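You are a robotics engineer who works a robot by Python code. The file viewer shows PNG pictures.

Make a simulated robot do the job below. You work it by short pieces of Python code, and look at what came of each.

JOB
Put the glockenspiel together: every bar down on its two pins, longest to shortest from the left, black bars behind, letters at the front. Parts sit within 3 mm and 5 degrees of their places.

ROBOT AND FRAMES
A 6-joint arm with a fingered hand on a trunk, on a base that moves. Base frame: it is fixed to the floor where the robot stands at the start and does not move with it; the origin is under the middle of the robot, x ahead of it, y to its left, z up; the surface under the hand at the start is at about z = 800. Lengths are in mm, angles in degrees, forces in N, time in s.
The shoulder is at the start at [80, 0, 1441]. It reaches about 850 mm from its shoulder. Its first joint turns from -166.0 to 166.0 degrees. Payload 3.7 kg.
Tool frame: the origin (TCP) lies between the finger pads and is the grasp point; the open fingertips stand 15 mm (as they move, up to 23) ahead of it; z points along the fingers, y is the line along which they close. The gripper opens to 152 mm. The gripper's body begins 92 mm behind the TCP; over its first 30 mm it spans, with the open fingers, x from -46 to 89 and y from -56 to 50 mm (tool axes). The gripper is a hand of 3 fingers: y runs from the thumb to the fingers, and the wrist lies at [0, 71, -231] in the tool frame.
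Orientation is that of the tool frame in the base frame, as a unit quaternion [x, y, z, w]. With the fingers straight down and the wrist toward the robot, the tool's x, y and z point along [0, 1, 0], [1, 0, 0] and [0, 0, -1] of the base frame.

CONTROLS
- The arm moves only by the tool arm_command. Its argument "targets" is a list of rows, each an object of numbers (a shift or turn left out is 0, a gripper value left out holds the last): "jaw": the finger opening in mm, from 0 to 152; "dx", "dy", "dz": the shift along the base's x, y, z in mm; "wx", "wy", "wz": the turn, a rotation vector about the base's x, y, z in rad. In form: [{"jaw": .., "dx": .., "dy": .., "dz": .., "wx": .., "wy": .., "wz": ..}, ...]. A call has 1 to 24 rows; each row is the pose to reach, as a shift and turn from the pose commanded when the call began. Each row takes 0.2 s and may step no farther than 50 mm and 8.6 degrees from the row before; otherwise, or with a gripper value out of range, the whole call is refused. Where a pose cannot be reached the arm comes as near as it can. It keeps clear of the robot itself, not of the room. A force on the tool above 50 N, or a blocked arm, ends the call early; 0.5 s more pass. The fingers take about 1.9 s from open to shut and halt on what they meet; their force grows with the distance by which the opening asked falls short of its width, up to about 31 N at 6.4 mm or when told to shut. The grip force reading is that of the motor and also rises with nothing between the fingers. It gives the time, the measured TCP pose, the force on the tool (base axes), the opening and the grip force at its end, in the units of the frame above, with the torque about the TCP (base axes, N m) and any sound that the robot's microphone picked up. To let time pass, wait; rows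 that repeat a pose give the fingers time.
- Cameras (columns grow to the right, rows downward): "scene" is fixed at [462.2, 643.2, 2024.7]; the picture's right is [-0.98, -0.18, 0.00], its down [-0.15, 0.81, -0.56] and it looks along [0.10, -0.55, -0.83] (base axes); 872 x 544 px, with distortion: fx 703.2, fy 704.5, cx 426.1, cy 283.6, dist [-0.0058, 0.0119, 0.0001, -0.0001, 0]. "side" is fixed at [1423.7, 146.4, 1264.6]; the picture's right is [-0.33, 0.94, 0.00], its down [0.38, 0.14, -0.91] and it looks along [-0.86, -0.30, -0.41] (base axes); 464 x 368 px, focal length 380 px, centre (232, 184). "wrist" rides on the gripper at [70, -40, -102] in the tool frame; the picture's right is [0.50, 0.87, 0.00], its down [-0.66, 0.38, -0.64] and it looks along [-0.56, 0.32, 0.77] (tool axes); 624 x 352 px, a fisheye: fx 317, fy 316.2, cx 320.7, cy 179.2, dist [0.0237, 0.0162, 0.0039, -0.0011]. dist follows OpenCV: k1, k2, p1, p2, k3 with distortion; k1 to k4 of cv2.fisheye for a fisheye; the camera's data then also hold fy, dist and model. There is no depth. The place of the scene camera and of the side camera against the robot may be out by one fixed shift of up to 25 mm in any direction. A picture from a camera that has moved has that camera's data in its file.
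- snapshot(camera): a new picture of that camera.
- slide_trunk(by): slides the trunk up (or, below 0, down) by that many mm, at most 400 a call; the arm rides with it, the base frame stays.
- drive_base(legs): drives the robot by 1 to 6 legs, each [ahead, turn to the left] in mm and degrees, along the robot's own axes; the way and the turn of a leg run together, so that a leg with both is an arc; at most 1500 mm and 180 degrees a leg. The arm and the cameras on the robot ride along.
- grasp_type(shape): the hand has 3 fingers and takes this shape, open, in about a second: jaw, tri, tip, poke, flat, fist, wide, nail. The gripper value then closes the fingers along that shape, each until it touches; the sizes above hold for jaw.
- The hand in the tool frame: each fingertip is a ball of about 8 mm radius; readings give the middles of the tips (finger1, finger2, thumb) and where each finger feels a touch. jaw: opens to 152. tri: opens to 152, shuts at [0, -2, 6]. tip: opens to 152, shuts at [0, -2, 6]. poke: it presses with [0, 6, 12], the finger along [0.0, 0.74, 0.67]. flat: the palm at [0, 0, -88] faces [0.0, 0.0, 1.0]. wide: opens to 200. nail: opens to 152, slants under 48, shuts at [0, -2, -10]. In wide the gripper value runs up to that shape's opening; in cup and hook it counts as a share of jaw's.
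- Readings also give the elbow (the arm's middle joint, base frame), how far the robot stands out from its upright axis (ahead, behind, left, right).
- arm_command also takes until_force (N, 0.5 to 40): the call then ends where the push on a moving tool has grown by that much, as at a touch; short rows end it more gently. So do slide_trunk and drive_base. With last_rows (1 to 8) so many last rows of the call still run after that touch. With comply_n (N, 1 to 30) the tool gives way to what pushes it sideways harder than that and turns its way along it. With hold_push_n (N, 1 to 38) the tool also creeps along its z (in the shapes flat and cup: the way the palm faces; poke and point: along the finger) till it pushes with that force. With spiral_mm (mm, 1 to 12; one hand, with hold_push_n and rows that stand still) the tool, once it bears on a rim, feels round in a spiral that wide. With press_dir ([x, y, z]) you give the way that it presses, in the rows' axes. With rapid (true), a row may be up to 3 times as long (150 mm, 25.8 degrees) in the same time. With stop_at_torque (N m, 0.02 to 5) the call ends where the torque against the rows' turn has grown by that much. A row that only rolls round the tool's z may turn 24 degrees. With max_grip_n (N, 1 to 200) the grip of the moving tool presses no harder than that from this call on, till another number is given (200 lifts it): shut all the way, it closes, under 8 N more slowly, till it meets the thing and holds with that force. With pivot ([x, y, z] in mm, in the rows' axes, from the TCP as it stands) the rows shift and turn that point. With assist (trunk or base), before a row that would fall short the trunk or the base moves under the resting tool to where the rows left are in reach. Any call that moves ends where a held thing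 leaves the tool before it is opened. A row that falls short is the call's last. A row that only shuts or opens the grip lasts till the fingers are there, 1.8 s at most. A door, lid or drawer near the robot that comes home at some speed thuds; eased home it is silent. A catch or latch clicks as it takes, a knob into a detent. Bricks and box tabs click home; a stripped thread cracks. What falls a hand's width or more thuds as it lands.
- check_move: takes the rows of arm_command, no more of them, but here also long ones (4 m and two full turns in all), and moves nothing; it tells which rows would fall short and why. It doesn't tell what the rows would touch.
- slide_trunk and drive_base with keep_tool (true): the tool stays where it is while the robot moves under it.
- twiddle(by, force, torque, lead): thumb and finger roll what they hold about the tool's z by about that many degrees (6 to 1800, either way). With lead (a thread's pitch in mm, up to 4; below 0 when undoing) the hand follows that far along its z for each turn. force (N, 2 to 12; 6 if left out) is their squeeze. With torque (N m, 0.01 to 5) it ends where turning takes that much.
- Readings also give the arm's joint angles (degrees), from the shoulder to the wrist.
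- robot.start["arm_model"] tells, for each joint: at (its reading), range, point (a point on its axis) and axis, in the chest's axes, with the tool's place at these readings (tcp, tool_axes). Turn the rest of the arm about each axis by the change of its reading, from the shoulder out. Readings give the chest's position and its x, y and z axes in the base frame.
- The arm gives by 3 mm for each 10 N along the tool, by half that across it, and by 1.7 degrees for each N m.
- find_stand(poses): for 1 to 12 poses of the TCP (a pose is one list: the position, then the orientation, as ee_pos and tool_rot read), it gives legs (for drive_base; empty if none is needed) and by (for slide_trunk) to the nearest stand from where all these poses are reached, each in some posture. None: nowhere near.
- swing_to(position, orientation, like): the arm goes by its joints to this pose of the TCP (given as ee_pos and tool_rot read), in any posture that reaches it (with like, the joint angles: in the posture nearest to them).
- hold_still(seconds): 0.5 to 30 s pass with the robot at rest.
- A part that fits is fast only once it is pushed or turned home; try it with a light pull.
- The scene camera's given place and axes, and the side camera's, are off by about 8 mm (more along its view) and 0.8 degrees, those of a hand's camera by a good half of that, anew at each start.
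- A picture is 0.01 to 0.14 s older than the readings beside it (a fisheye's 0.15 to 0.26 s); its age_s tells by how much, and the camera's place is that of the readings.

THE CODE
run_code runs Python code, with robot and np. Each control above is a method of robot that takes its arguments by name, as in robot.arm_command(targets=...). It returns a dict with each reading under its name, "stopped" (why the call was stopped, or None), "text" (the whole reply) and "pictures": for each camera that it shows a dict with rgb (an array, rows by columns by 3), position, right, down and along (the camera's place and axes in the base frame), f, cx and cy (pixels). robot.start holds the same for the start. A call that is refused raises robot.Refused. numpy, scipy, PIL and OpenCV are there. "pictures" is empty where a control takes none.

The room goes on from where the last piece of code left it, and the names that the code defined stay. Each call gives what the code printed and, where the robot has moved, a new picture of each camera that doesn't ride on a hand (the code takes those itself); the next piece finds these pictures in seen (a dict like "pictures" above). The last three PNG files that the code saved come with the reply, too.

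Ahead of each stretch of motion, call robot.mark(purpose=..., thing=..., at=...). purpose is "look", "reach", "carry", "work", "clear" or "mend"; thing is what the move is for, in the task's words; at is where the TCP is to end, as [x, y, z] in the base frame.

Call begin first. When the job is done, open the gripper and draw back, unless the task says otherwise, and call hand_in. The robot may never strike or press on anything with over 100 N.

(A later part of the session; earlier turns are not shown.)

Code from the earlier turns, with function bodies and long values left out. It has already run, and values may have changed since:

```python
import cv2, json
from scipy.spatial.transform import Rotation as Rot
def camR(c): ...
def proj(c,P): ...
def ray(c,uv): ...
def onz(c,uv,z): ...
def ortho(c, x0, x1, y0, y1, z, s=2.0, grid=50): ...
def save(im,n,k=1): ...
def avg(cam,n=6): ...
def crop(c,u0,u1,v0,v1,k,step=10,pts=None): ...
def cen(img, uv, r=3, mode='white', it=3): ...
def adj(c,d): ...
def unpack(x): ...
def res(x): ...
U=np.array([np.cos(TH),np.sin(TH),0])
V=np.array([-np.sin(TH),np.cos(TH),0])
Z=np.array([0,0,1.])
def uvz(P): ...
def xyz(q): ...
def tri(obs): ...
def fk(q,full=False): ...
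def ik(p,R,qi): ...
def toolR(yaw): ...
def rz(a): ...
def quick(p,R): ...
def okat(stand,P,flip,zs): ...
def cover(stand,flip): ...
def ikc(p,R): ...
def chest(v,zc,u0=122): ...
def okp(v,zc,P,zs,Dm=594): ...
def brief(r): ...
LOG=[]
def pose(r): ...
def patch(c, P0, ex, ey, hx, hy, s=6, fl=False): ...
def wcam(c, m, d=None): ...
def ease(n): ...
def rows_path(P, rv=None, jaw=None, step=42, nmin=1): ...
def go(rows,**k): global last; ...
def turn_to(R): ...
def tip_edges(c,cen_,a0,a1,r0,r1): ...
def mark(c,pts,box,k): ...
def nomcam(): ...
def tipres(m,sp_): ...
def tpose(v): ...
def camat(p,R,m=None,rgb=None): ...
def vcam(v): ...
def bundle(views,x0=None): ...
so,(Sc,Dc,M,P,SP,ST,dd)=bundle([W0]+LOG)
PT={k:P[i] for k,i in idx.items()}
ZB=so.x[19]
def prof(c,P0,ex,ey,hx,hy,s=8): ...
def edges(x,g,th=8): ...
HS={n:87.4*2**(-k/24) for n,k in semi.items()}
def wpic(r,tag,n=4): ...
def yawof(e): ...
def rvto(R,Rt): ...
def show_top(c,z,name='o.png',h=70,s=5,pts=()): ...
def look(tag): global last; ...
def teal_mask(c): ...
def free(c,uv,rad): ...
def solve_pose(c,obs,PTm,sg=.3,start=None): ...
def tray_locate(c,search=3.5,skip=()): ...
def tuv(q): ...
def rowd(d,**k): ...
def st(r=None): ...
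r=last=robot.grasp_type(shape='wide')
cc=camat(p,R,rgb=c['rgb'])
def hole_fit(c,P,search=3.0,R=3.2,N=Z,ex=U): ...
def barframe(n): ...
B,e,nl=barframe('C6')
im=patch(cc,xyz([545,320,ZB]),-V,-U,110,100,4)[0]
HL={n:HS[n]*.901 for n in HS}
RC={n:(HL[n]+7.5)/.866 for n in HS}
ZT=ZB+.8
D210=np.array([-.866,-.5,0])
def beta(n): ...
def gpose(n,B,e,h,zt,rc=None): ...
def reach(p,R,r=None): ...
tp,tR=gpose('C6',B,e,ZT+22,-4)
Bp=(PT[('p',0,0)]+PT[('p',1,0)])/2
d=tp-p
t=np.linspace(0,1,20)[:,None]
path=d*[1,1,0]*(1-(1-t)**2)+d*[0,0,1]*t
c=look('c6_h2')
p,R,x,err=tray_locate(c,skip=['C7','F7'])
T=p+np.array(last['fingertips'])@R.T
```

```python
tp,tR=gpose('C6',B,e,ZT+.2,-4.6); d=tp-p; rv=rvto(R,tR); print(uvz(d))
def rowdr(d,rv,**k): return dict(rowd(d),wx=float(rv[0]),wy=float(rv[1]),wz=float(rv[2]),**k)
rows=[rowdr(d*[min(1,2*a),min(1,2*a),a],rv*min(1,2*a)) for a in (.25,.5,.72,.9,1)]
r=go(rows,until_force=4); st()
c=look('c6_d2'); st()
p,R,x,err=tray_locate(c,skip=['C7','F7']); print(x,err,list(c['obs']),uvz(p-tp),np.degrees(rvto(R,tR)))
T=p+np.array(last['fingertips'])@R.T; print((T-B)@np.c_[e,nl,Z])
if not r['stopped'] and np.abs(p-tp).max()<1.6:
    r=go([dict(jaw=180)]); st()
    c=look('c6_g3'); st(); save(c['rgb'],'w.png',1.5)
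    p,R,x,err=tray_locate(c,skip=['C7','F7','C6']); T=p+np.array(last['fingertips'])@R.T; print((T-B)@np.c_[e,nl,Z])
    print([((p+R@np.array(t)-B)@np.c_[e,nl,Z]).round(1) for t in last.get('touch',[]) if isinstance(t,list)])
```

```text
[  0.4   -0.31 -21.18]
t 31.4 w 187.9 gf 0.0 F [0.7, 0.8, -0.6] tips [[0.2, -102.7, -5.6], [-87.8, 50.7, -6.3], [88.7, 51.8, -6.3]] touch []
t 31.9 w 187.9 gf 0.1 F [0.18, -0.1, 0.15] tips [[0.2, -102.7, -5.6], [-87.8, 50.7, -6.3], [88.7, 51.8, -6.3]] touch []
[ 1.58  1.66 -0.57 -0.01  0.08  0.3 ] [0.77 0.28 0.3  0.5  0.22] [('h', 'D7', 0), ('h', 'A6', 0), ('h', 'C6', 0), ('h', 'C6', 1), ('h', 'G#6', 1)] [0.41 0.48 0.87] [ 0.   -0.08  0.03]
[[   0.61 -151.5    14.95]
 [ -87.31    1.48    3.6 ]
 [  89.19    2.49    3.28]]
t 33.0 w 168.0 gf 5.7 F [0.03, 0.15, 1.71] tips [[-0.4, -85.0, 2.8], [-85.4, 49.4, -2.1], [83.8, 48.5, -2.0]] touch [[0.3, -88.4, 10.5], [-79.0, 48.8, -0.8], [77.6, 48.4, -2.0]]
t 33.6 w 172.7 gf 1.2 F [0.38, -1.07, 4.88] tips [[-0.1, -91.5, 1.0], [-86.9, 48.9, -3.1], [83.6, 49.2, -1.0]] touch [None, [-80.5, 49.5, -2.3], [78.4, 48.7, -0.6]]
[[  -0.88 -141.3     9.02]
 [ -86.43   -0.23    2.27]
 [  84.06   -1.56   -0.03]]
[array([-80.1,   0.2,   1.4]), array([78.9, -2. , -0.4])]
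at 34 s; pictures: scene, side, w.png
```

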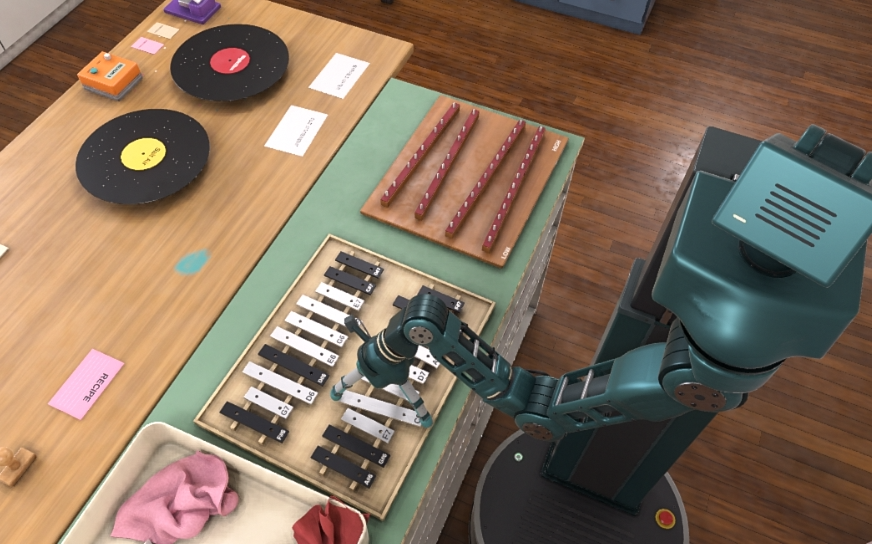

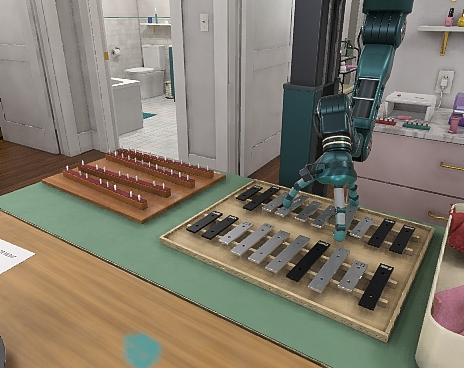

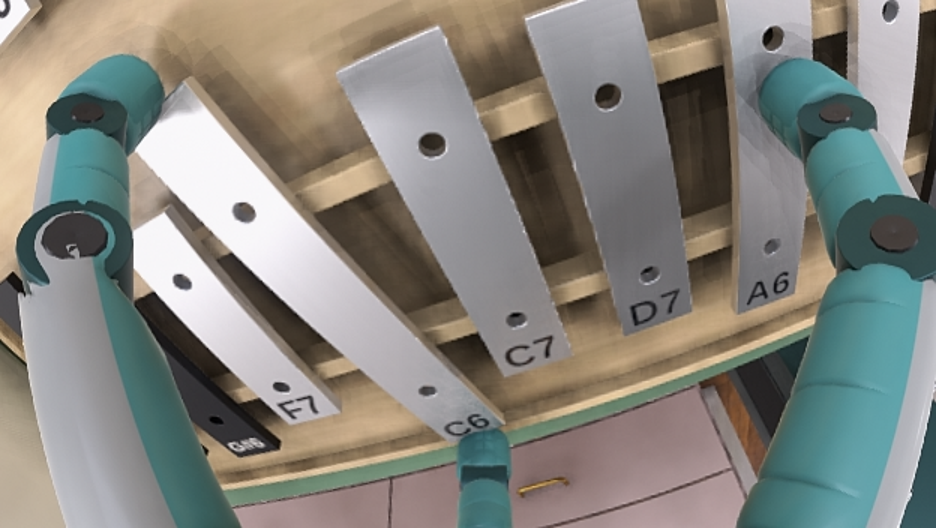

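```python
for i in range(2):
    last=robot.hold_still(seconds=0.6); st()
```

```text
t 34.2 w 173.8 gf 0.2 F [-0.06, -0.65, 2.96] tips [[0.5, -93.7, 2.3], [-86.9, 48.9, -3.1], [84.5, 48.7, -1.0]] touch [[0.2, -92.4, 8.7], [-79.4, 49.9, -2.6], [79.0, 49.6, -2.0]]
t 34.8 w 174.4 gf 0.5 F [0.45, -0.89, 2.94] tips [[-0.0, -92.7, 0.8], [-86.9, 48.9, -3.1], [84.9, 48.7, -2.6]] touch [None, [-79.1, 50.0, -1.8], [77.6, 49.9, -2.4]]
at 35 s; pictures: scene, side
```

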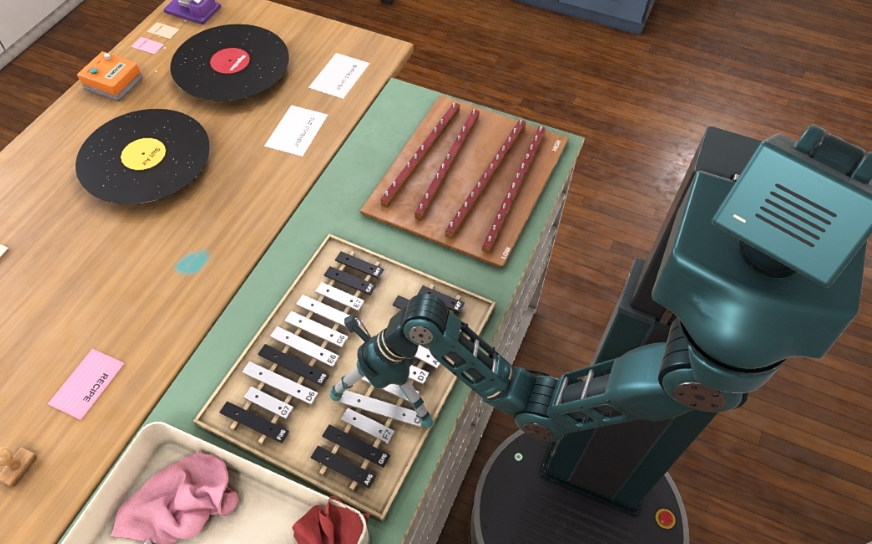

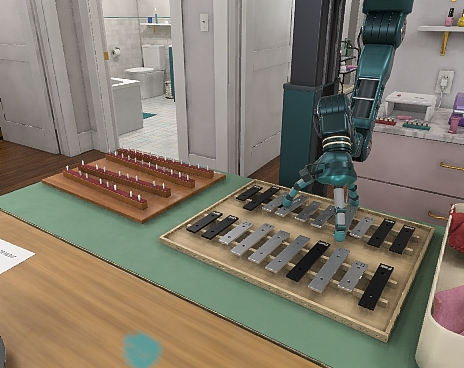

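```python
print(last['text']); print(uvz(np.array(last['wrist_torque'])))
print(LOG[-1]['read']['wrist_torque'],LOG[-1]['read']['ft_force'],r['wrist_torque'],r['ft_force'])
```

```text
clock: 34.8
ee_pos: [614.3, 111.1, 824.3]
tool_rot: [0.835, -0.55, 0.017, 0.034]
ft_force: [-0.3, -0.6, 2.6]
mean force: [0.45, -0.89, 2.94]
wrist_torque: [0.09, -0.03, -0.07]
gripper_width: 174.4
grip_force: 0.5
shape: wide
fingertips: [[80.3, 46.4, 0.8], [-85.8, 50.8, -3.1], [0.3, -97.9, -2.6]]
touch: [-, [-82.9, 43.5, -1.8], [-4.4, -92.2, -2.4]]
joint angles: [88.9, 23.8, 0.0, 106.6, 18.8, -96.3, 150.4]
elbow: [334.6, 145.3, 913.5]
trunk travel left (down, up): [-573.0, 267.0]
robot x, y, heading: [153.2, 108.2, 76.1]
stands out: [268.0, 268.0, 304.0, 552.0]
chest position: [150.1, 107.9, 1211.6]
chest axes: [[0.2391, 0.971, 0.0003], [-0.971, 0.2391, -0.0001], [-0.0002, -0.0002, 1.0]]
[ 0.09 -0.01 -0.07]
[0.18, 0.0, 0.0] [1.0, -0.4, 2.8] [-0.25, 0.13, -0.13] [-0.4, -0.5, 8.0]
at 35 s; pictures: none, as the robot has not moved
```

```python
def held_fit(c,n,guess,search=3.0):
    # guess: (B,e,N) of the top face in the tool frame; returns refined B,e in the tool frame
    cam=camat(np.zeros(3),np.eye(3),rgb=c['rgb']); B_,e_,N_=guess; hs_=[]
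    for sgn in (1,-1):
        f=hole_fit(cam,B_+e_*sgn*HS[n]/2,search,N=N_,ex=e_); hs_.append(f)
    return hs_
g0=(R.T@(B-p),R.T@e,R.T@Z)
h0=held_fit(LOG[-1],'C6',g0); print([(tuv(f[0]),f[2]) for f in h0])
r=go([rowd(Z*z) for z in (3,6)]); st()
c=look('c6_l2'); st()
h1=held_fit(c,'C6',g0,5); print([(tuv(f[0]),f[2]) for f in h1])
save(c['rgb'],'w.png',1.5)
```

```text
[(array([41.38, 47.03, -0.81]), 0.9740751385688782), (array([-44.81,  48.27,  -0.82]), 0.8022332191467285)]
t 35.6 w 175.2 gf 0.5 F [-0.3, 0.4, 1.4] tips [[-0.0, -93.8, 0.4], [-83.6, 48.2, -1.3], [82.0, 47.4, 0.7]] touch [None, [-82.1, 48.4, 6.1], [73.7, 47.3, -1.6]]
t 36.1 w 174.8 gf 0.5 F [0.08, -0.14, 0.98] tips [[-0.0, -93.8, 0.4], [-81.9, 47.1, -0.4], [81.6, 46.7, 0.3]] touch [None, [-81.4, 47.4, 7.1], [73.8, 46.9, -3.0]]
[(array([37.9 , 47.87, -0.88]), 0.183668315410614), (array([-44.3 ,  44.21,  -0.5 ]), 0.4742037355899811)]
at 36 s; pictures: scene, side, w.png
```

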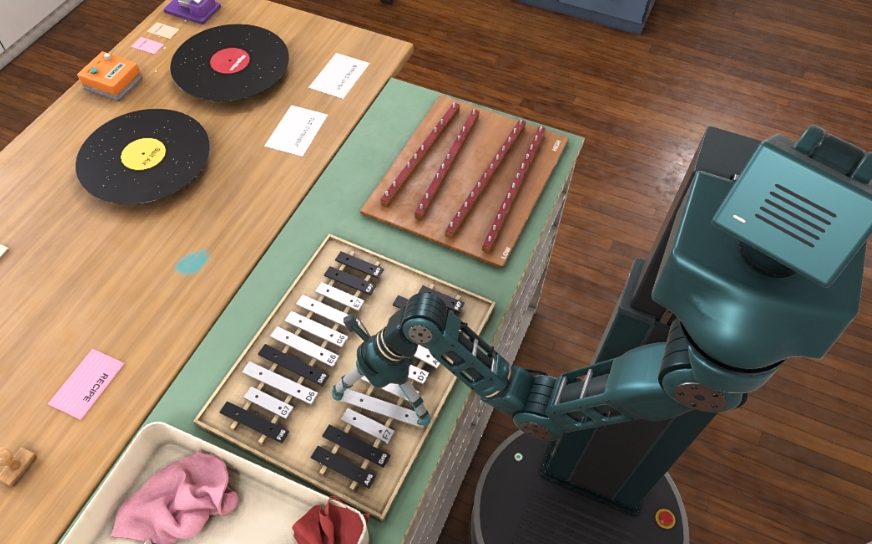

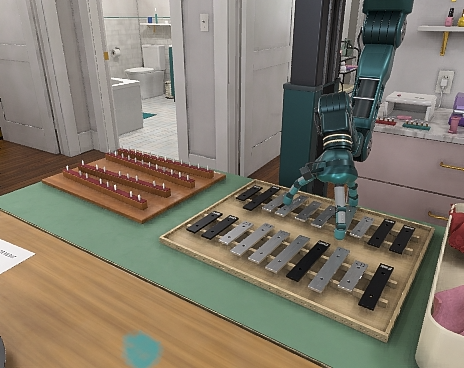

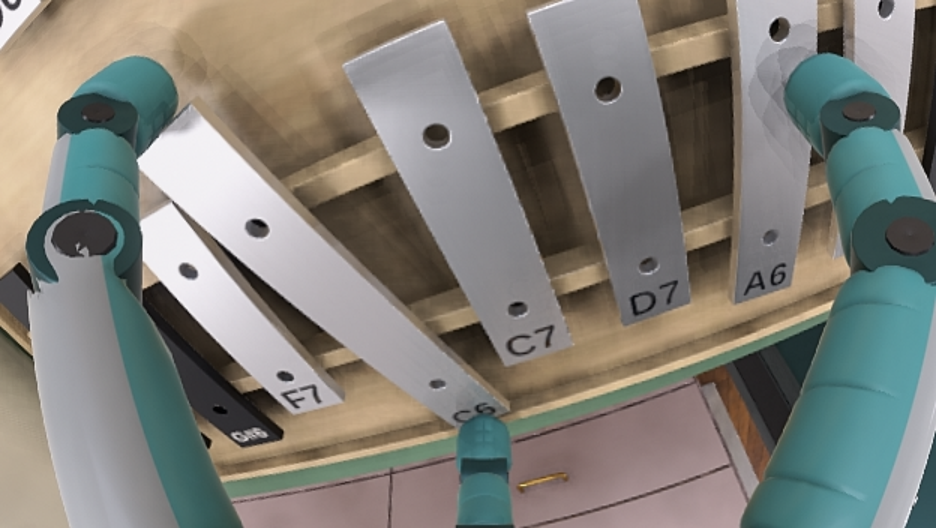

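```python
def beta(n): return 10.0
p,R,x,err=tray_locate(c,skip=['C7','F7','C6','A6']); print(x,err,list(c['obs']))
tp,tR=gpose('C6',B-e*3,e,ZT+10,-4.6); d=tp-p; rv=rvto(R,tR); print(uvz(d),np.degrees(rv))
r=go([rowd(0*d,jaw=192)]+[rowdr(d*a,rv*a) for a in (.3,.7,1)]); st()
c=look('c6_h3'); st(); save(c['rgb'],'w.png',1.5)
p,R,x,err=tray_locate(c,skip=['C7','F7','C6','A6']); print(x,err,list(c['obs']),uvz(p-tp))
cc=camat(p,R,rgb=c['rgb'])
for n in ('C6','C7','F7','A6'):
  for j in (0,1):
    f=hole_fit(cc,PT[('h',n,j)],8 if n=='C6' else 3); print(n,j,f and (uvz(f[0]-PT[('h',n,j)]),round(f[2],2)))
```

```text
[ 1.74  1.72 -0.3   0.01 -0.01  0.24] [0.41 0.95 0.19] [('h', 'D7', 0), ('h', 'D7', 1), ('h', 'G#6', 1)]
[-3.33 -1.39  7.67] [-5.61  0.56  0.09]
t 38.0 w 190.7 gf 0.0 F [0.1, 0.2, 0.4] tips [[0.9, -103.7, -6.3], [-89.1, 51.5, -6.2], [90.7, 51.8, -6.8]] touch []
t 38.5 w 190.7 gf 0.1 F [-0.11, 0.19, 0.13] tips [[0.9, -103.7, -6.3], [-89.1, 51.5, -6.2], [90.7, 51.8, -6.8]] touch []
[ 0.84  1.37 -0.95 -0.18  0.03  0.13] [0.76 0.8  0.24 0.15] [('h', 'D7', 0), ('h', 'D7', 1), ('h', 'B6', 1), ('h', 'G#6', 1)] [-0.83 -0.82  0.85]
C6 0 (array([-5.88, -3.08,  0.  ]), 0.97)
C6 1 (array([-5.9 , -2.01,  0.  ]), 0.81)
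C7 0 (array([0.09, 0.07, 0.  ]), 0.91)
C7 1 (array([ 0.34, -0.73,  0.  ]), 0.74)
F7 0 (array([-0.03,  0.07,  0.  ]), 0.96)
F7 1 (array([0.15, 1.25, 0.  ]), 0.9)
A6 0 None
A6 1 (array([ 0.96, -0.52,  0.  ]), 0.71)
at 38 s; pictures: scene, side, w.png
```

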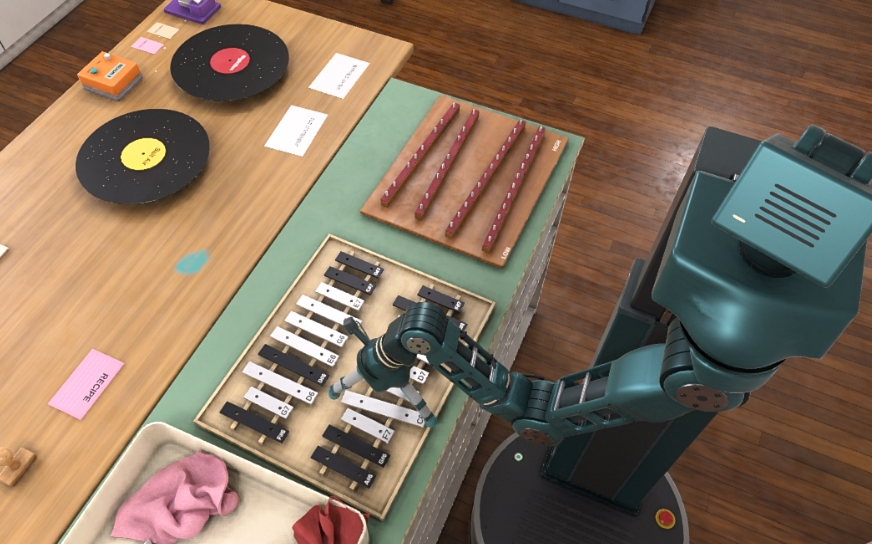

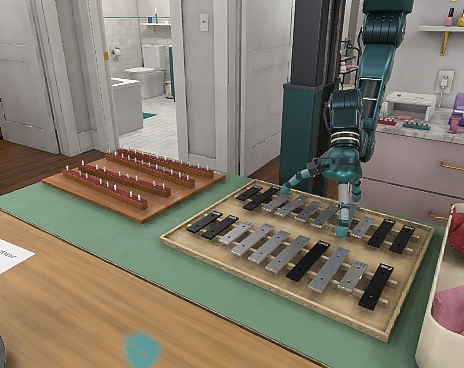

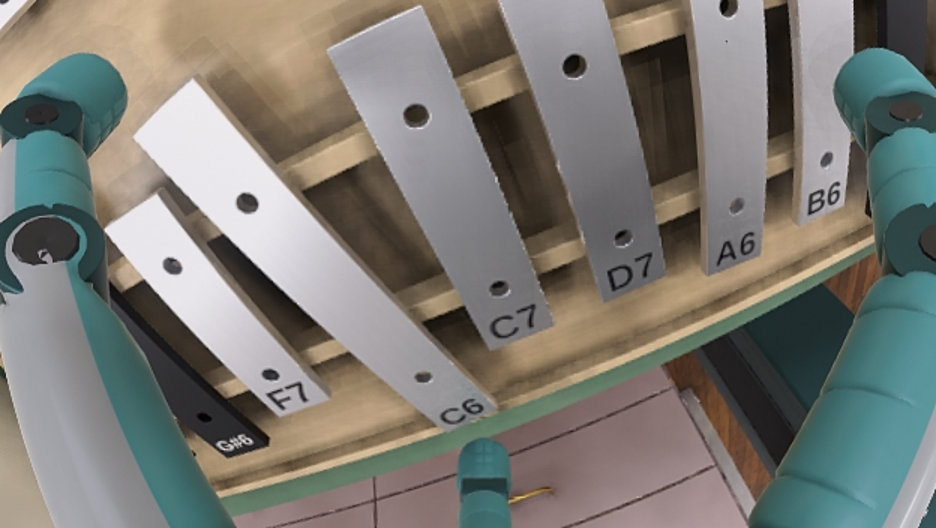

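```python
for n in ('C6','C7','F7'):
  for j in (0,1): PT[('h',n,j)]=hole_fit(cc,PT[('h',n,j)],8 if n=='C6' else 3)[0]
B,e,nl=barframe('C6')
tp,tR=gpose('C6',B,e,ZT-.8,-3.2,98.8); d=tp-p; rv=rvto(R,tR); print(uvz(d),np.degrees(rv))
rows=[rowdr(d*[min(1,2.5*a),min(1,2.5*a),a],rv*min(1,2.5*a)) for a in (.3,.6,.85,1)]
r=go(rows,until_force=4); st()
def rel(c,p,R,B,e):
    F=np.c_[e,np.cross(Z,e),Z]; rd=c['read']
    print(' tips',((p+np.array(rd['fingertips'])@R.T-B)@F).round(1).tolist(),'touch',[((p+R@np.array(t)-B)@F).round(1).tolist() for t in rd.get('touch',[]) if isinstance(t,list)])
if not r['stopped']:
    r=go([dict(jaw=j) for j in (184,176,168,162)]); st()
    c=look('c6_g4'); st(); print(last['wrist_torque']); save(c['rgb'],'w.png',1.5)
    p,R,x,err=tray_locate(c,skip=['C6','A6']); print(x,err,uvz(p-tp)); rel(c,p,R,B,e)
```

```text
[ -2.78  -0.73 -10.34] [ 0.27 -0.16 -0.62]
t 39.5 w 190.7 gf 0.1 F [0.6, 0.0, -1.2] tips [[0.9, -103.7, -6.3], [-89.1, 51.5, -6.2], [90.7, 51.8, -6.8]] touch []
t 41.2 w 160.1 gf 6.0 F [0.19, 0.42, 1.94] tips [[0.2, -67.7, 8.3], [-85.4, 50.0, -2.9], [83.9, 48.4, -1.5]] touch [None, [-80.0, 49.4, -3.3], [78.5, 48.6, -3.2]]
t 41.7 w 164.7 gf 9.3 F [-0.34, 0.88, 3.8] tips [[0.0, -86.6, 2.5], [-85.5, 49.6, -3.2], [85.3, 48.7, -1.8]] touch [None, [-79.2, 50.0, -4.3], [79.1, 49.5, -3.7]]
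[0.2, 0.0, -0.06]
[ 1.94  2.22  0.65 -0.01  0.02  0.14] [0.25 0.17 0.14 0.05 1.09 1.03 0.11 0.49] [0.61 0.05 0.42]
 tips [[0.7, -135.0, 17.9], [-84.9, 0.1, 0.6], [85.8, -0.9, -0.5]] touch [[-78.7, 0.7, 1.6], [79.7, 0.3, 1.2]]
at 42 s; pictures: scene, side, w.png
```

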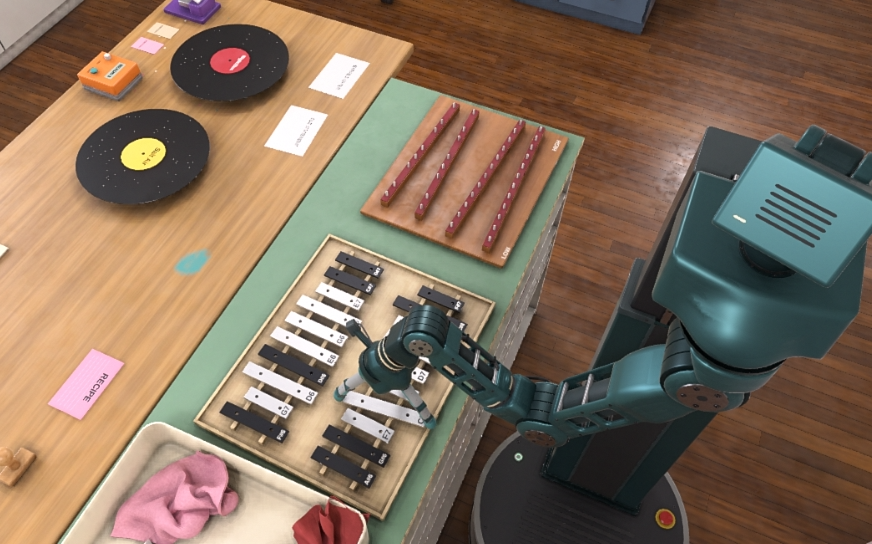

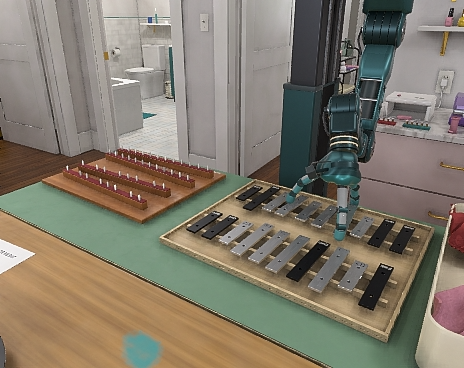

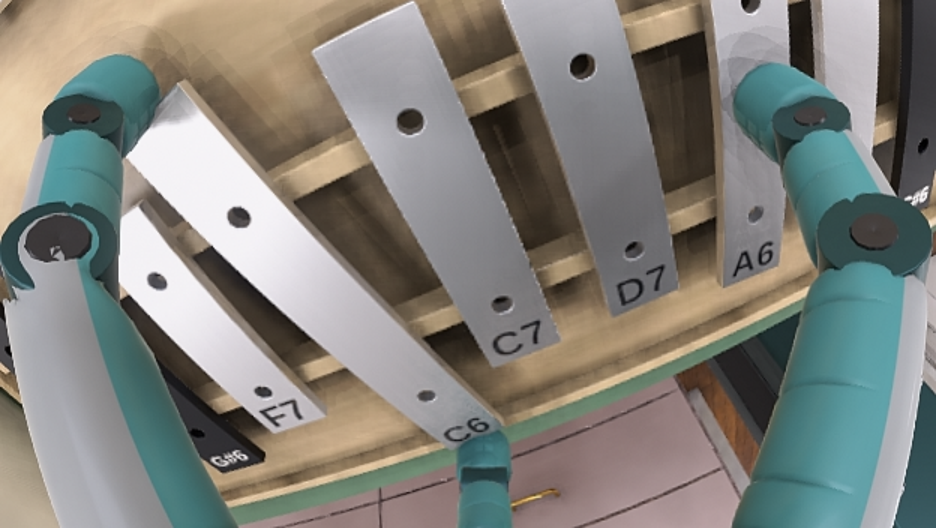

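```python
g0=(R.T@(B-p),R.T@e,R.T@Z)
h0=held_fit(LOG[-1],'C6',g0); print([(tuv(f[0]),round(f[2],2)) for f in h0])
robot.mark(purpose='carry',thing='bar C6',at=xyz([567,-160,843]).tolist())
r=go([rowd(Z*z) for z in (3,8)]); st()
c=look('c6_l3'); st()
h1=held_fit(c,'C6',g0,4); print([(tuv(f[0]),round(f[2],2)) for f in h1])
last=robot.hold_still(seconds=1.0); c=wpic(last,'c6_l4'); st()
h1=held_fit(c,'C6',g0,4); print([(tuv(f[0]),round(f[2],2)) for f in h1])
save(c['rgb'],'w.png',1.5)
```

```text
[(array([41.48, 48.12, -2.25]), 0.98), (array([-45.41,  48.95,  -2.46]), 0.82)]
t 42.6 w 158.7 gf 4.9 F [-0.6, 0.5, -0.9] tips [[0.3, -73.1, 8.4], [-85.8, 48.8, -1.4], [84.7, 49.1, -1.0]] touch [None, [-79.3, 49.0, -1.0], [79.3, 49.4, -0.3]]
t 43.1 w 159.5 gf 1.7 F [1.46, 0.05, 1.37] tips [[-0.0, -84.3, 5.9], [-77.1, 44.6, 3.0], [78.6, 45.5, 3.5]] touch [None, [-78.9, 48.2, 10.1], [72.4, 44.8, -0.6]]
[(array([38.75, 45.7 , -1.84]), 0.22), (array([-40.08,  45.41,  -1.85]), 0.11)]
t 44.1 w 157.9 gf 0.2 F [3.41, -0.59, 3.39] tips [[0.4, -86.6, 4.7], [-76.3, 44.2, 4.0], [78.6, 45.5, 3.5]] touch [None, [-78.1, 47.1, 10.0], [71.4, 45.6, -0.7]]
[(array([38.89, 45.41, -1.79]), 0.06), (array([-42.78,  51.55,  -2.9 ]), 0.01)]
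at 44 s; pictures: scene, side, w.png
```

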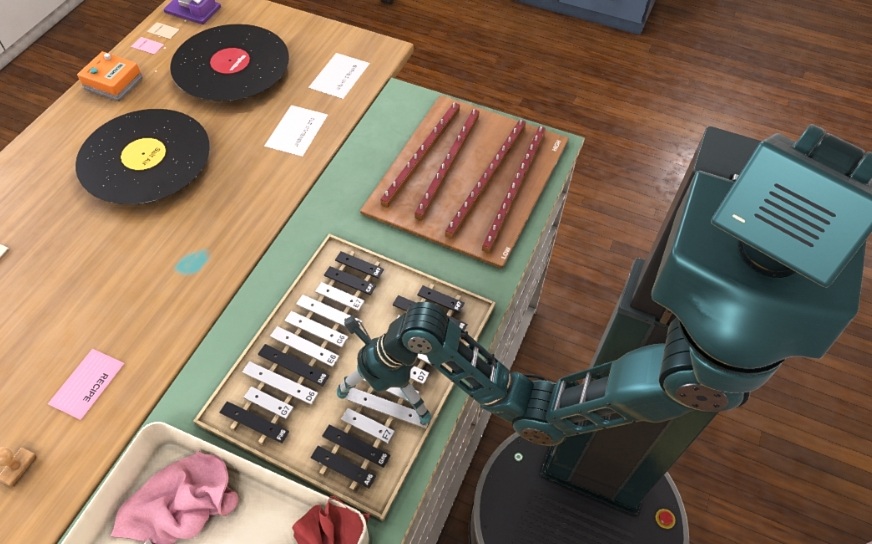

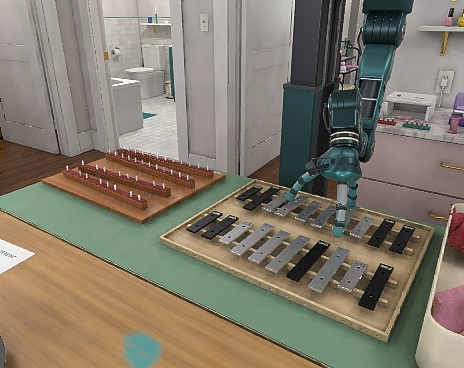

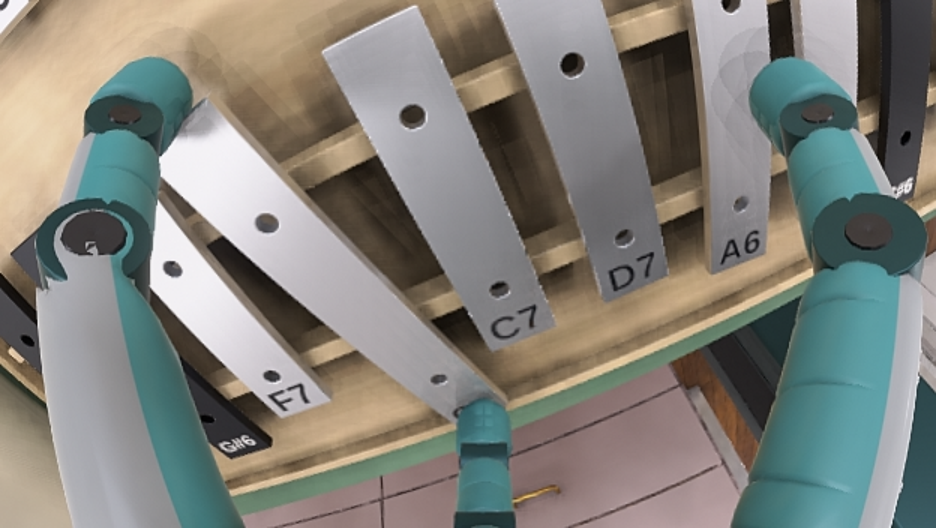

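```python
robot.mark(purpose='mend',thing='bar C6',at=xyz([545,265,824]).tolist())
d=-e*6+Z*2
r=go([rowd(0*d,jaw=178),rowd(d*.4,jaw=194),rowd(d,jaw=194)]); st()
c=look('c6_h4'); st(); save(c['rgb'],'w.png',1.5)
p,R,x,err=tray_locate(c,skip=['C6','A6']); print(x,err,list(c['obs']))
cc=camat(p,R,rgb=c['rgb'])
for j in (0,1):
    f=hole_fit(cc,PT[('h','C6',j)]-e*6,9); print(j,f and (uvz(f[0]-PT[('h','C6',j)]),round(f[2],2)))
rel(c,p,R,B,e)
```

```text
t 46.7 w 192.3 gf 0.2 F [0.5, 0.0, -0.1] tips [[0.7, -104.7, -6.8], [-91.7, 52.9, -7.1], [91.4, 53.3, -7.7]] touch []
t 47.2 w 192.4 gf 0.0 F [0.34, -0.11, -0.13] tips [[0.7, -104.7, -6.8], [-91.7, 52.9, -7.1], [91.4, 53.3, -7.7]] touch []
[ 0.74  1.85 -1.59 -0.12  0.04  0.17] [0.19 0.18 0.03 0.09 0.95 0.69 0.13 0.09] [('h', 'C7', 0), ('h', 'C7', 1), ('h', 'F7', 0), ('h', 'F7', 1), ('h', 'D7', 0), ('h', 'D7', 1), ('h', 'B6', 1), ('h', 'G#6', 1)]
0 (array([-5. , -5.8,  0. ]), 0.97)
1 (array([-5.01, -3.43,  0.  ]), 0.79)
 tips [[-3.0, -151.3, 39.5], [-95.7, 3.7, 11.9], [87.4, 4.5, 12.8]] touch []
at 47 s; pictures: scene, side, w.png
```

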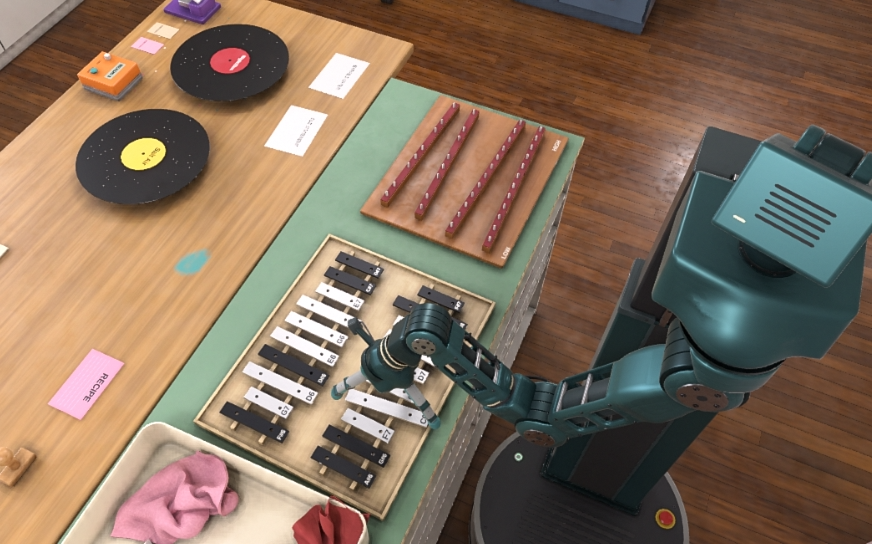

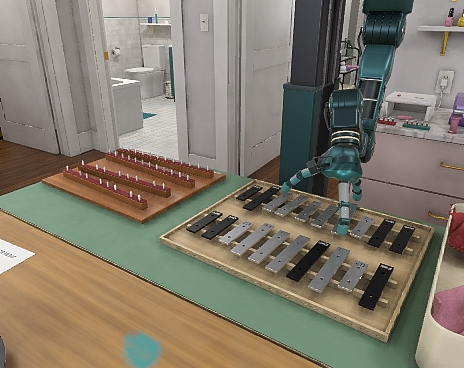

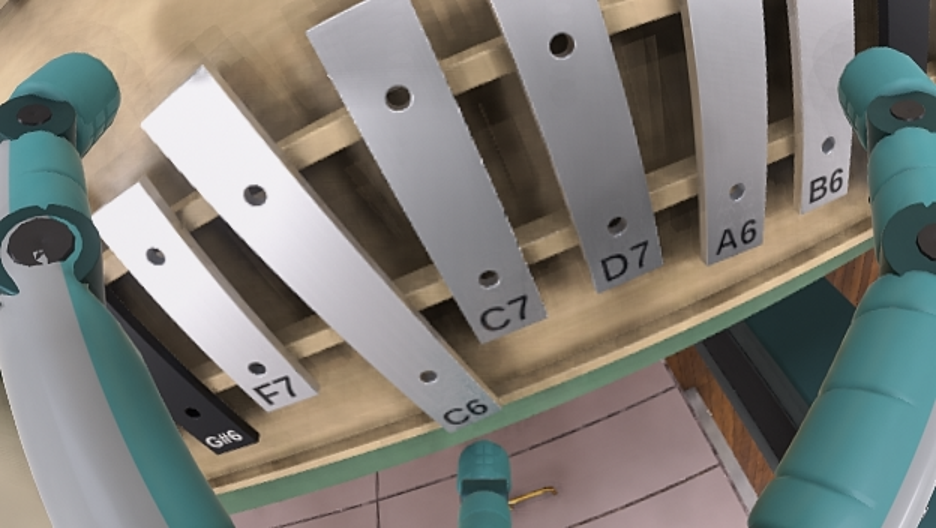

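```python
def beta(n): return 13.0
for j in (0,1): PT[('h','C6',j)]=hole_fit(cc,PT[('h','C6',j)]-e*6,9)[0]
B,e,nl=barframe('C6')
tp,tR=gpose('C6',B,e,ZT-1.7,-3.0,98.6); d=tp-p; rv=rvto(R,tR); print(uvz(d),np.degrees(rv),reach(tp,tR))
rows=[rowdr(d*[min(1,2*a),min(1,2*a),a],rv*min(1,2*a),jaw=189) for a in (.25,.55,.85,1)]
r=go(rows,until_force=4); st()
if not r['stopped']:
    r=go([dict(jaw=0)],max_grip_n=11); st()
    for i in range(2):
        c=look('c6_g5'); st()
    print(last['wrist_torque']); save(c['rgb'],'w.png',1.5)
    p,R,x,err=tray_locate(c,skip=['C6','A6']); print(x,err,uvz(p-tp)); rel(c,p,R,B,e)
```

```text
[-2.58 -3.47 -7.14] [-2.83  0.5  -1.66] (array([ 84.  ,  22.26, 110.19,   7.68, -98.08, 150.28]), np.float64(407.6241330194157))
t 48.5 w 188.9 gf 0.2 F [-0.3, 0.0, 0.3] tips [[0.3, -102.3, -5.2], [-89.5, 50.9, -5.7], [88.7, 52.5, -6.2]] touch []
t 49.5 w 178.6 gf 0.1 F [-0.13, 0.31, 0.31] tips [[-0.0, -91.7, 1.0], [-87.6, 50.3, -3.0], [87.4, 51.3, -4.6]] touch [None, [-79.1, 50.5, -2.8], None]
t 50.0 w 174.2 gf 0.0 F [0.15, 0.23, 0.26] tips [[-0.4, -86.5, 4.6], [-87.6, 50.3, -3.0], [87.4, 51.3, -4.6]] touch [None, [-78.7, 50.4, -2.9], None]
t 50.5 w 169.4 gf 0.0 F [-0.23, -0.23, 0.24] tips [[0.1, -77.9, 6.0], [-87.6, 50.3, -3.0], [87.4, 51.3, -4.6]] touch [None, [-78.9, 50.9, -2.9], None]
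[0.01, 0.0, 0.0]
[ 1.32  2.47 -0.74 -0.05  0.06  0.16] [0.32 0.2  0.03 0.07 1.17 0.58 0.12] [-0.9  -0.2   1.06]
 tips [[-0.9, -126.1, 19.4], [-88.4, 1.2, 0.5], [86.6, 2.0, 1.4]] touch [[-79.7, 1.6, 0.3]]
at 50 s; pictures: scene, side, w.png
```

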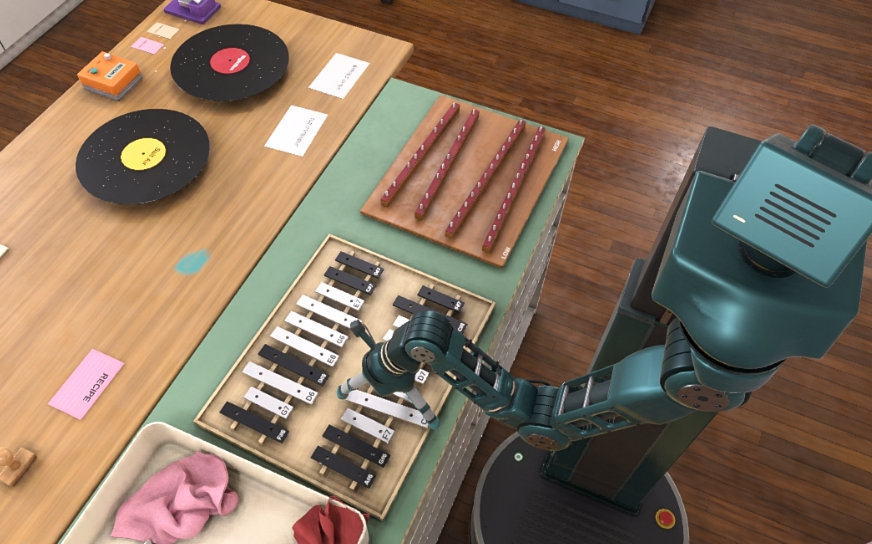

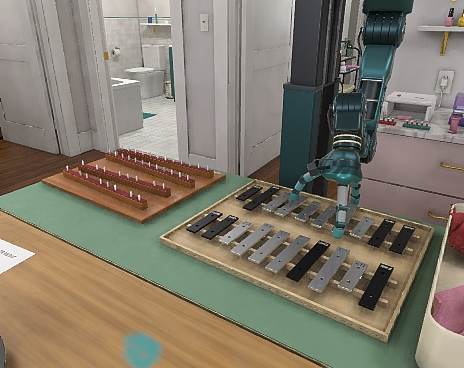

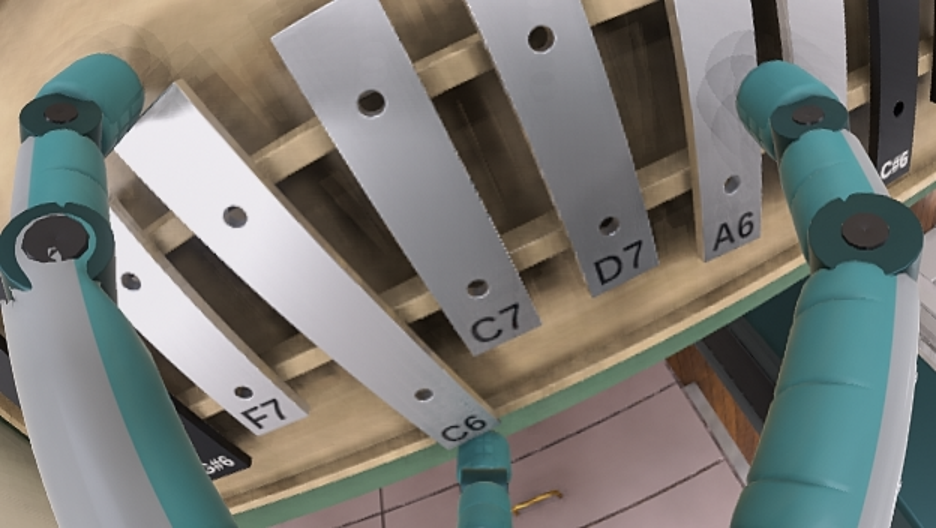

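```python
r=go([dict(jaw=140)]); st()
for i in range(3):
    c=look('c6_g6'); st()
print(last['wrist_torque']); save(c['rgb'],'w.png',1.5)
p,R,x,err=tray_locate(c,skip=['C6','A6']); print(x,err,uvz(p-tp)); rel(c,p,R,B,e)
```

```text
t 51.4 w 149.4 gf 10.8 F [-0.27, 0.58, 2.33] tips [[0.3, -52.9, 7.9], [-84.8, 48.7, -2.3], [85.5, 49.1, -2.5]] touch [None, [-79.3, 48.8, -1.5], [79.5, 49.6, -2.0]]
t 51.9 w 145.1 gf 10.9 F [-0.33, 0.64, 4.01] tips [[0.3, -52.9, 7.9], [-84.8, 48.7, -2.3], [85.5, 49.1, -2.5]] touch [None, [-78.7, 49.1, -2.3], [80.2, 49.7, -2.1]]
t 52.4 w 145.1 gf 11.0 F [-0.24, 0.66, 3.96] tips [[0.3, -52.9, 7.9], [-84.8, 48.7, -2.3], [85.5, 49.1, -2.5]] touch [None, [-78.6, 48.4, -1.9], [80.1, 49.6, -2.0]]
t 52.9 w 144.0 gf 10.5 F [-0.52, 0.52, 4.06] tips [[0.3, -52.9, 7.9], [-84.3, 48.3, -0.8], [85.5, 49.1, -2.5]] touch [None, [-78.9, 47.6, -1.6], [80.1, 48.9, -2.2]]
[0.28, -0.02, 0.01]
[ 1.52  1.59 -0.72 -0.17  0.05  0.09] [0.1  0.29 0.03 0.04 1.48 0.34 0.24 0.11] [-0.5   0.13  2.76]
 tips [[-0.2, -101.9, 13.9], [-84.7, -1.1, -0.1], [85.1, -0.1, 2.1]] touch [[-79.3, -1.6, 0.9], [79.7, -0.4, 1.9]]
at 53 s; pictures: scene, side, w.png
```

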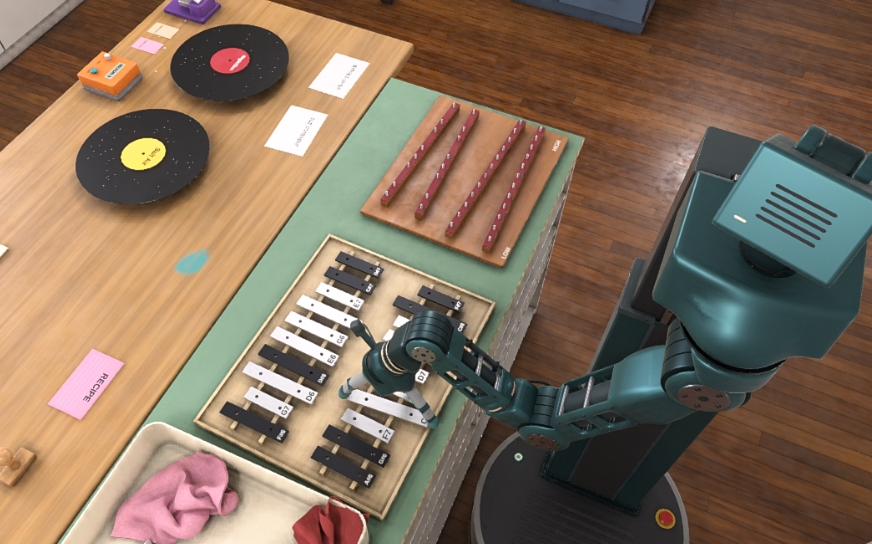

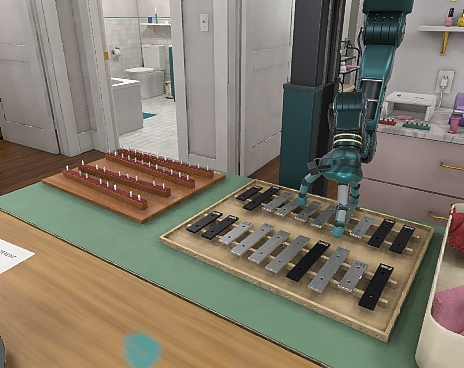

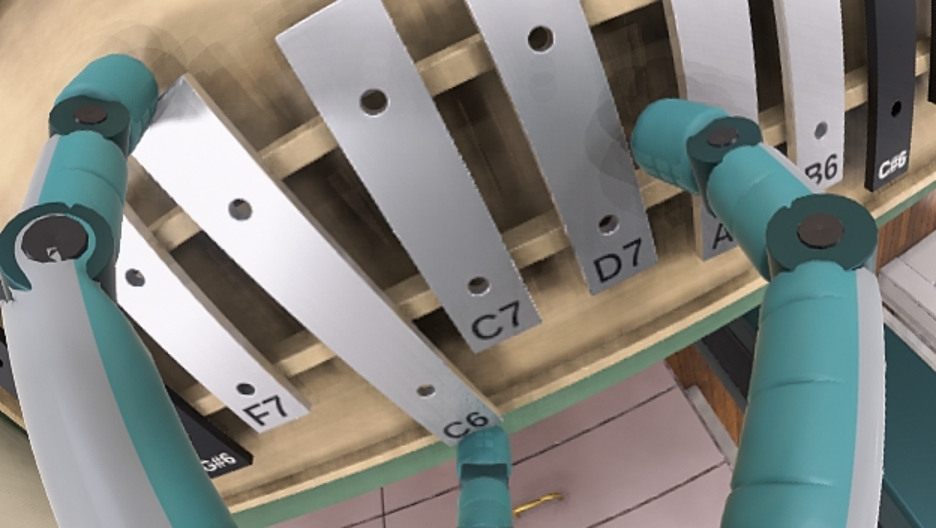

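```python
g0=(R.T@(B-p),R.T@e,R.T@Z)
h0=held_fit(LOG[-1],'C6',g0); print([(tuv(f[0]),round(f[2],2)) for f in h0])
robot.mark(purpose='carry',thing='bar C6',at=xyz([567,-160,843]).tolist())
r=go([rowd(Z*z) for z in (4,10)]); st()
for i in range(3):
    c=look('c6_l5'); st()
    h1=held_fit(c,'C6',g0,5); print([(tuv(f[0]),round(f[2],2)) for f in h1])
save(c['rgb'],'w.png',1.5)
```

```text
[(array([42.43, 47.74, -0.2 ]), 0.98), (array([-44.42,  48.69,  -0.8 ]), 0.77)]
t 53.8 w 132.4 gf 7.6 F [0.3, 0.7, 2.3] tips [[-0.9, -47.7, 8.1], [-77.5, 45.0, 2.7], [81.4, 47.0, 1.0]] touch [None, [-72.3, 45.9, 2.2], [84.0, 53.6, 7.1]]
t 54.3 w 131.0 gf 1.9 F [0.18, -0.03, 2.44] tips [[-0.9, -58.2, 7.2], [-65.5, 37.8, 8.1], [69.5, 40.7, 7.0]] touch [None, [-58.1, 38.3, -17.8], [69.8, 45.1, 13.7]]
[(array([44.29, 52.25, -1.2 ]), 0.14), (array([-38.  ,  46.93,  -0.38]), 0.08)]
t 54.8 w 119.0 gf 1.3 F [0.31, -0.06, 2.73] tips [[-0.6, -52.8, 6.6], [-62.8, 36.4, 7.3], [67.4, 38.2, 5.7]] touch [None, [-57.9, 38.4, -18.5], [68.1, 44.7, 12.8]]
[(array([43.92, 51.82, -1.11]), 0.15), (array([-37.83,  49.59,  -0.98]), 0.42)]
t 55.3 w 115.7 gf 0.9 F [0.48, 0.45, 2.84] tips [[-0.0, -51.4, 6.3], [-62.8, 36.4, 7.3], [65.9, 37.7, 6.1]] touch [None, [-58.4, 38.1, -18.0], [68.4, 44.1, 12.1]]
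[(array([47.72, 54.13, -1.61]), 0.17), (array([-37.83,  49.12,  -0.87]), 0.42)]
at 55 s; pictures: scene, side, w.png
```

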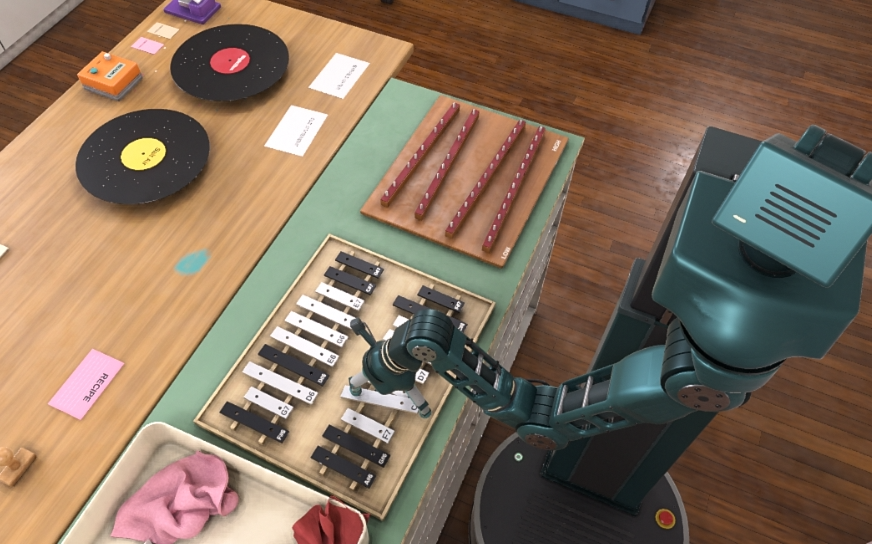

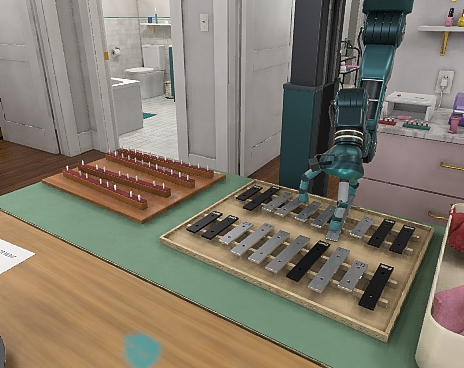

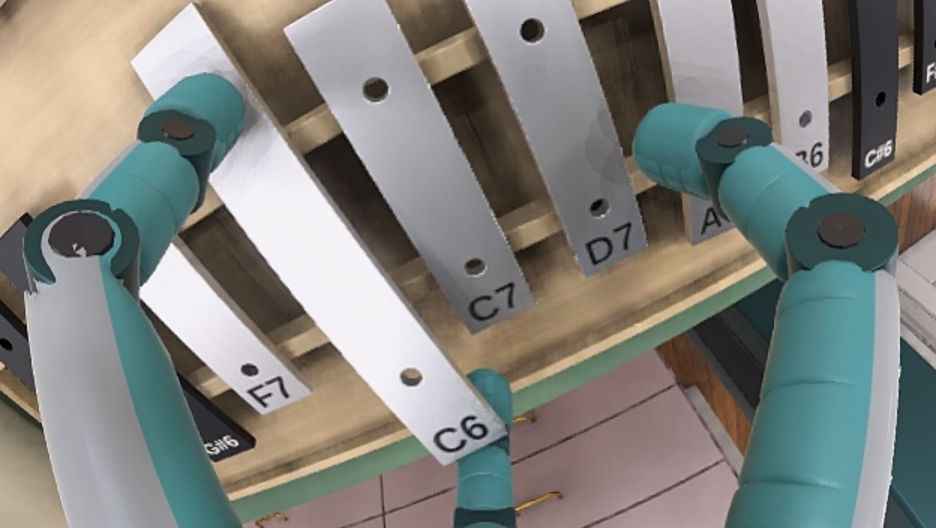

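```python
robot.mark(purpose='mend',thing='bar C6',at=last['ee_pos'])
r=go([dict(jaw=j,dz=float(z)) for j,z in ((148,0),(156,0),(164,0),(174,1),(186,4),(196,10))]); st()
c=look('c6_rel'); st(); save(c['rgb'],'w.png',1.5)
p,R,x,err=tray_locate(c,skip=['C6','A6']); print(x,err,list(c['obs']))
```

```text
t 58.6 w 193.1 gf 0.0 F [0.6, 0.5, -0.3] tips [[-0.0, -106.1, -7.2], [-91.2, 52.0, -6.8], [91.7, 52.5, -8.9]] touch []
t 59.1 w 194.4 gf 0.1 F [-0.02, 0.3, -0.18] tips [[-0.0, -106.1, -7.2], [-91.6, 52.9, -7.2], [91.7, 52.5, -8.9]] touch []
[ 1.41  2.47 -0.59 -0.16  0.02  0.06] [0.14 0.34 0.11 0.04 0.46 0.57 0.2  0.21] [('h', 'C7', 0), ('h', 'C7', 1), ('h', 'F7', 0), ('h', 'F7', 1), ('h', 'D7', 0), ('h', 'D7', 1), ('h', 'B6', 1), ('h', 'G#6', 1)]
at 59 s; pictures: scene, side, w.png
```

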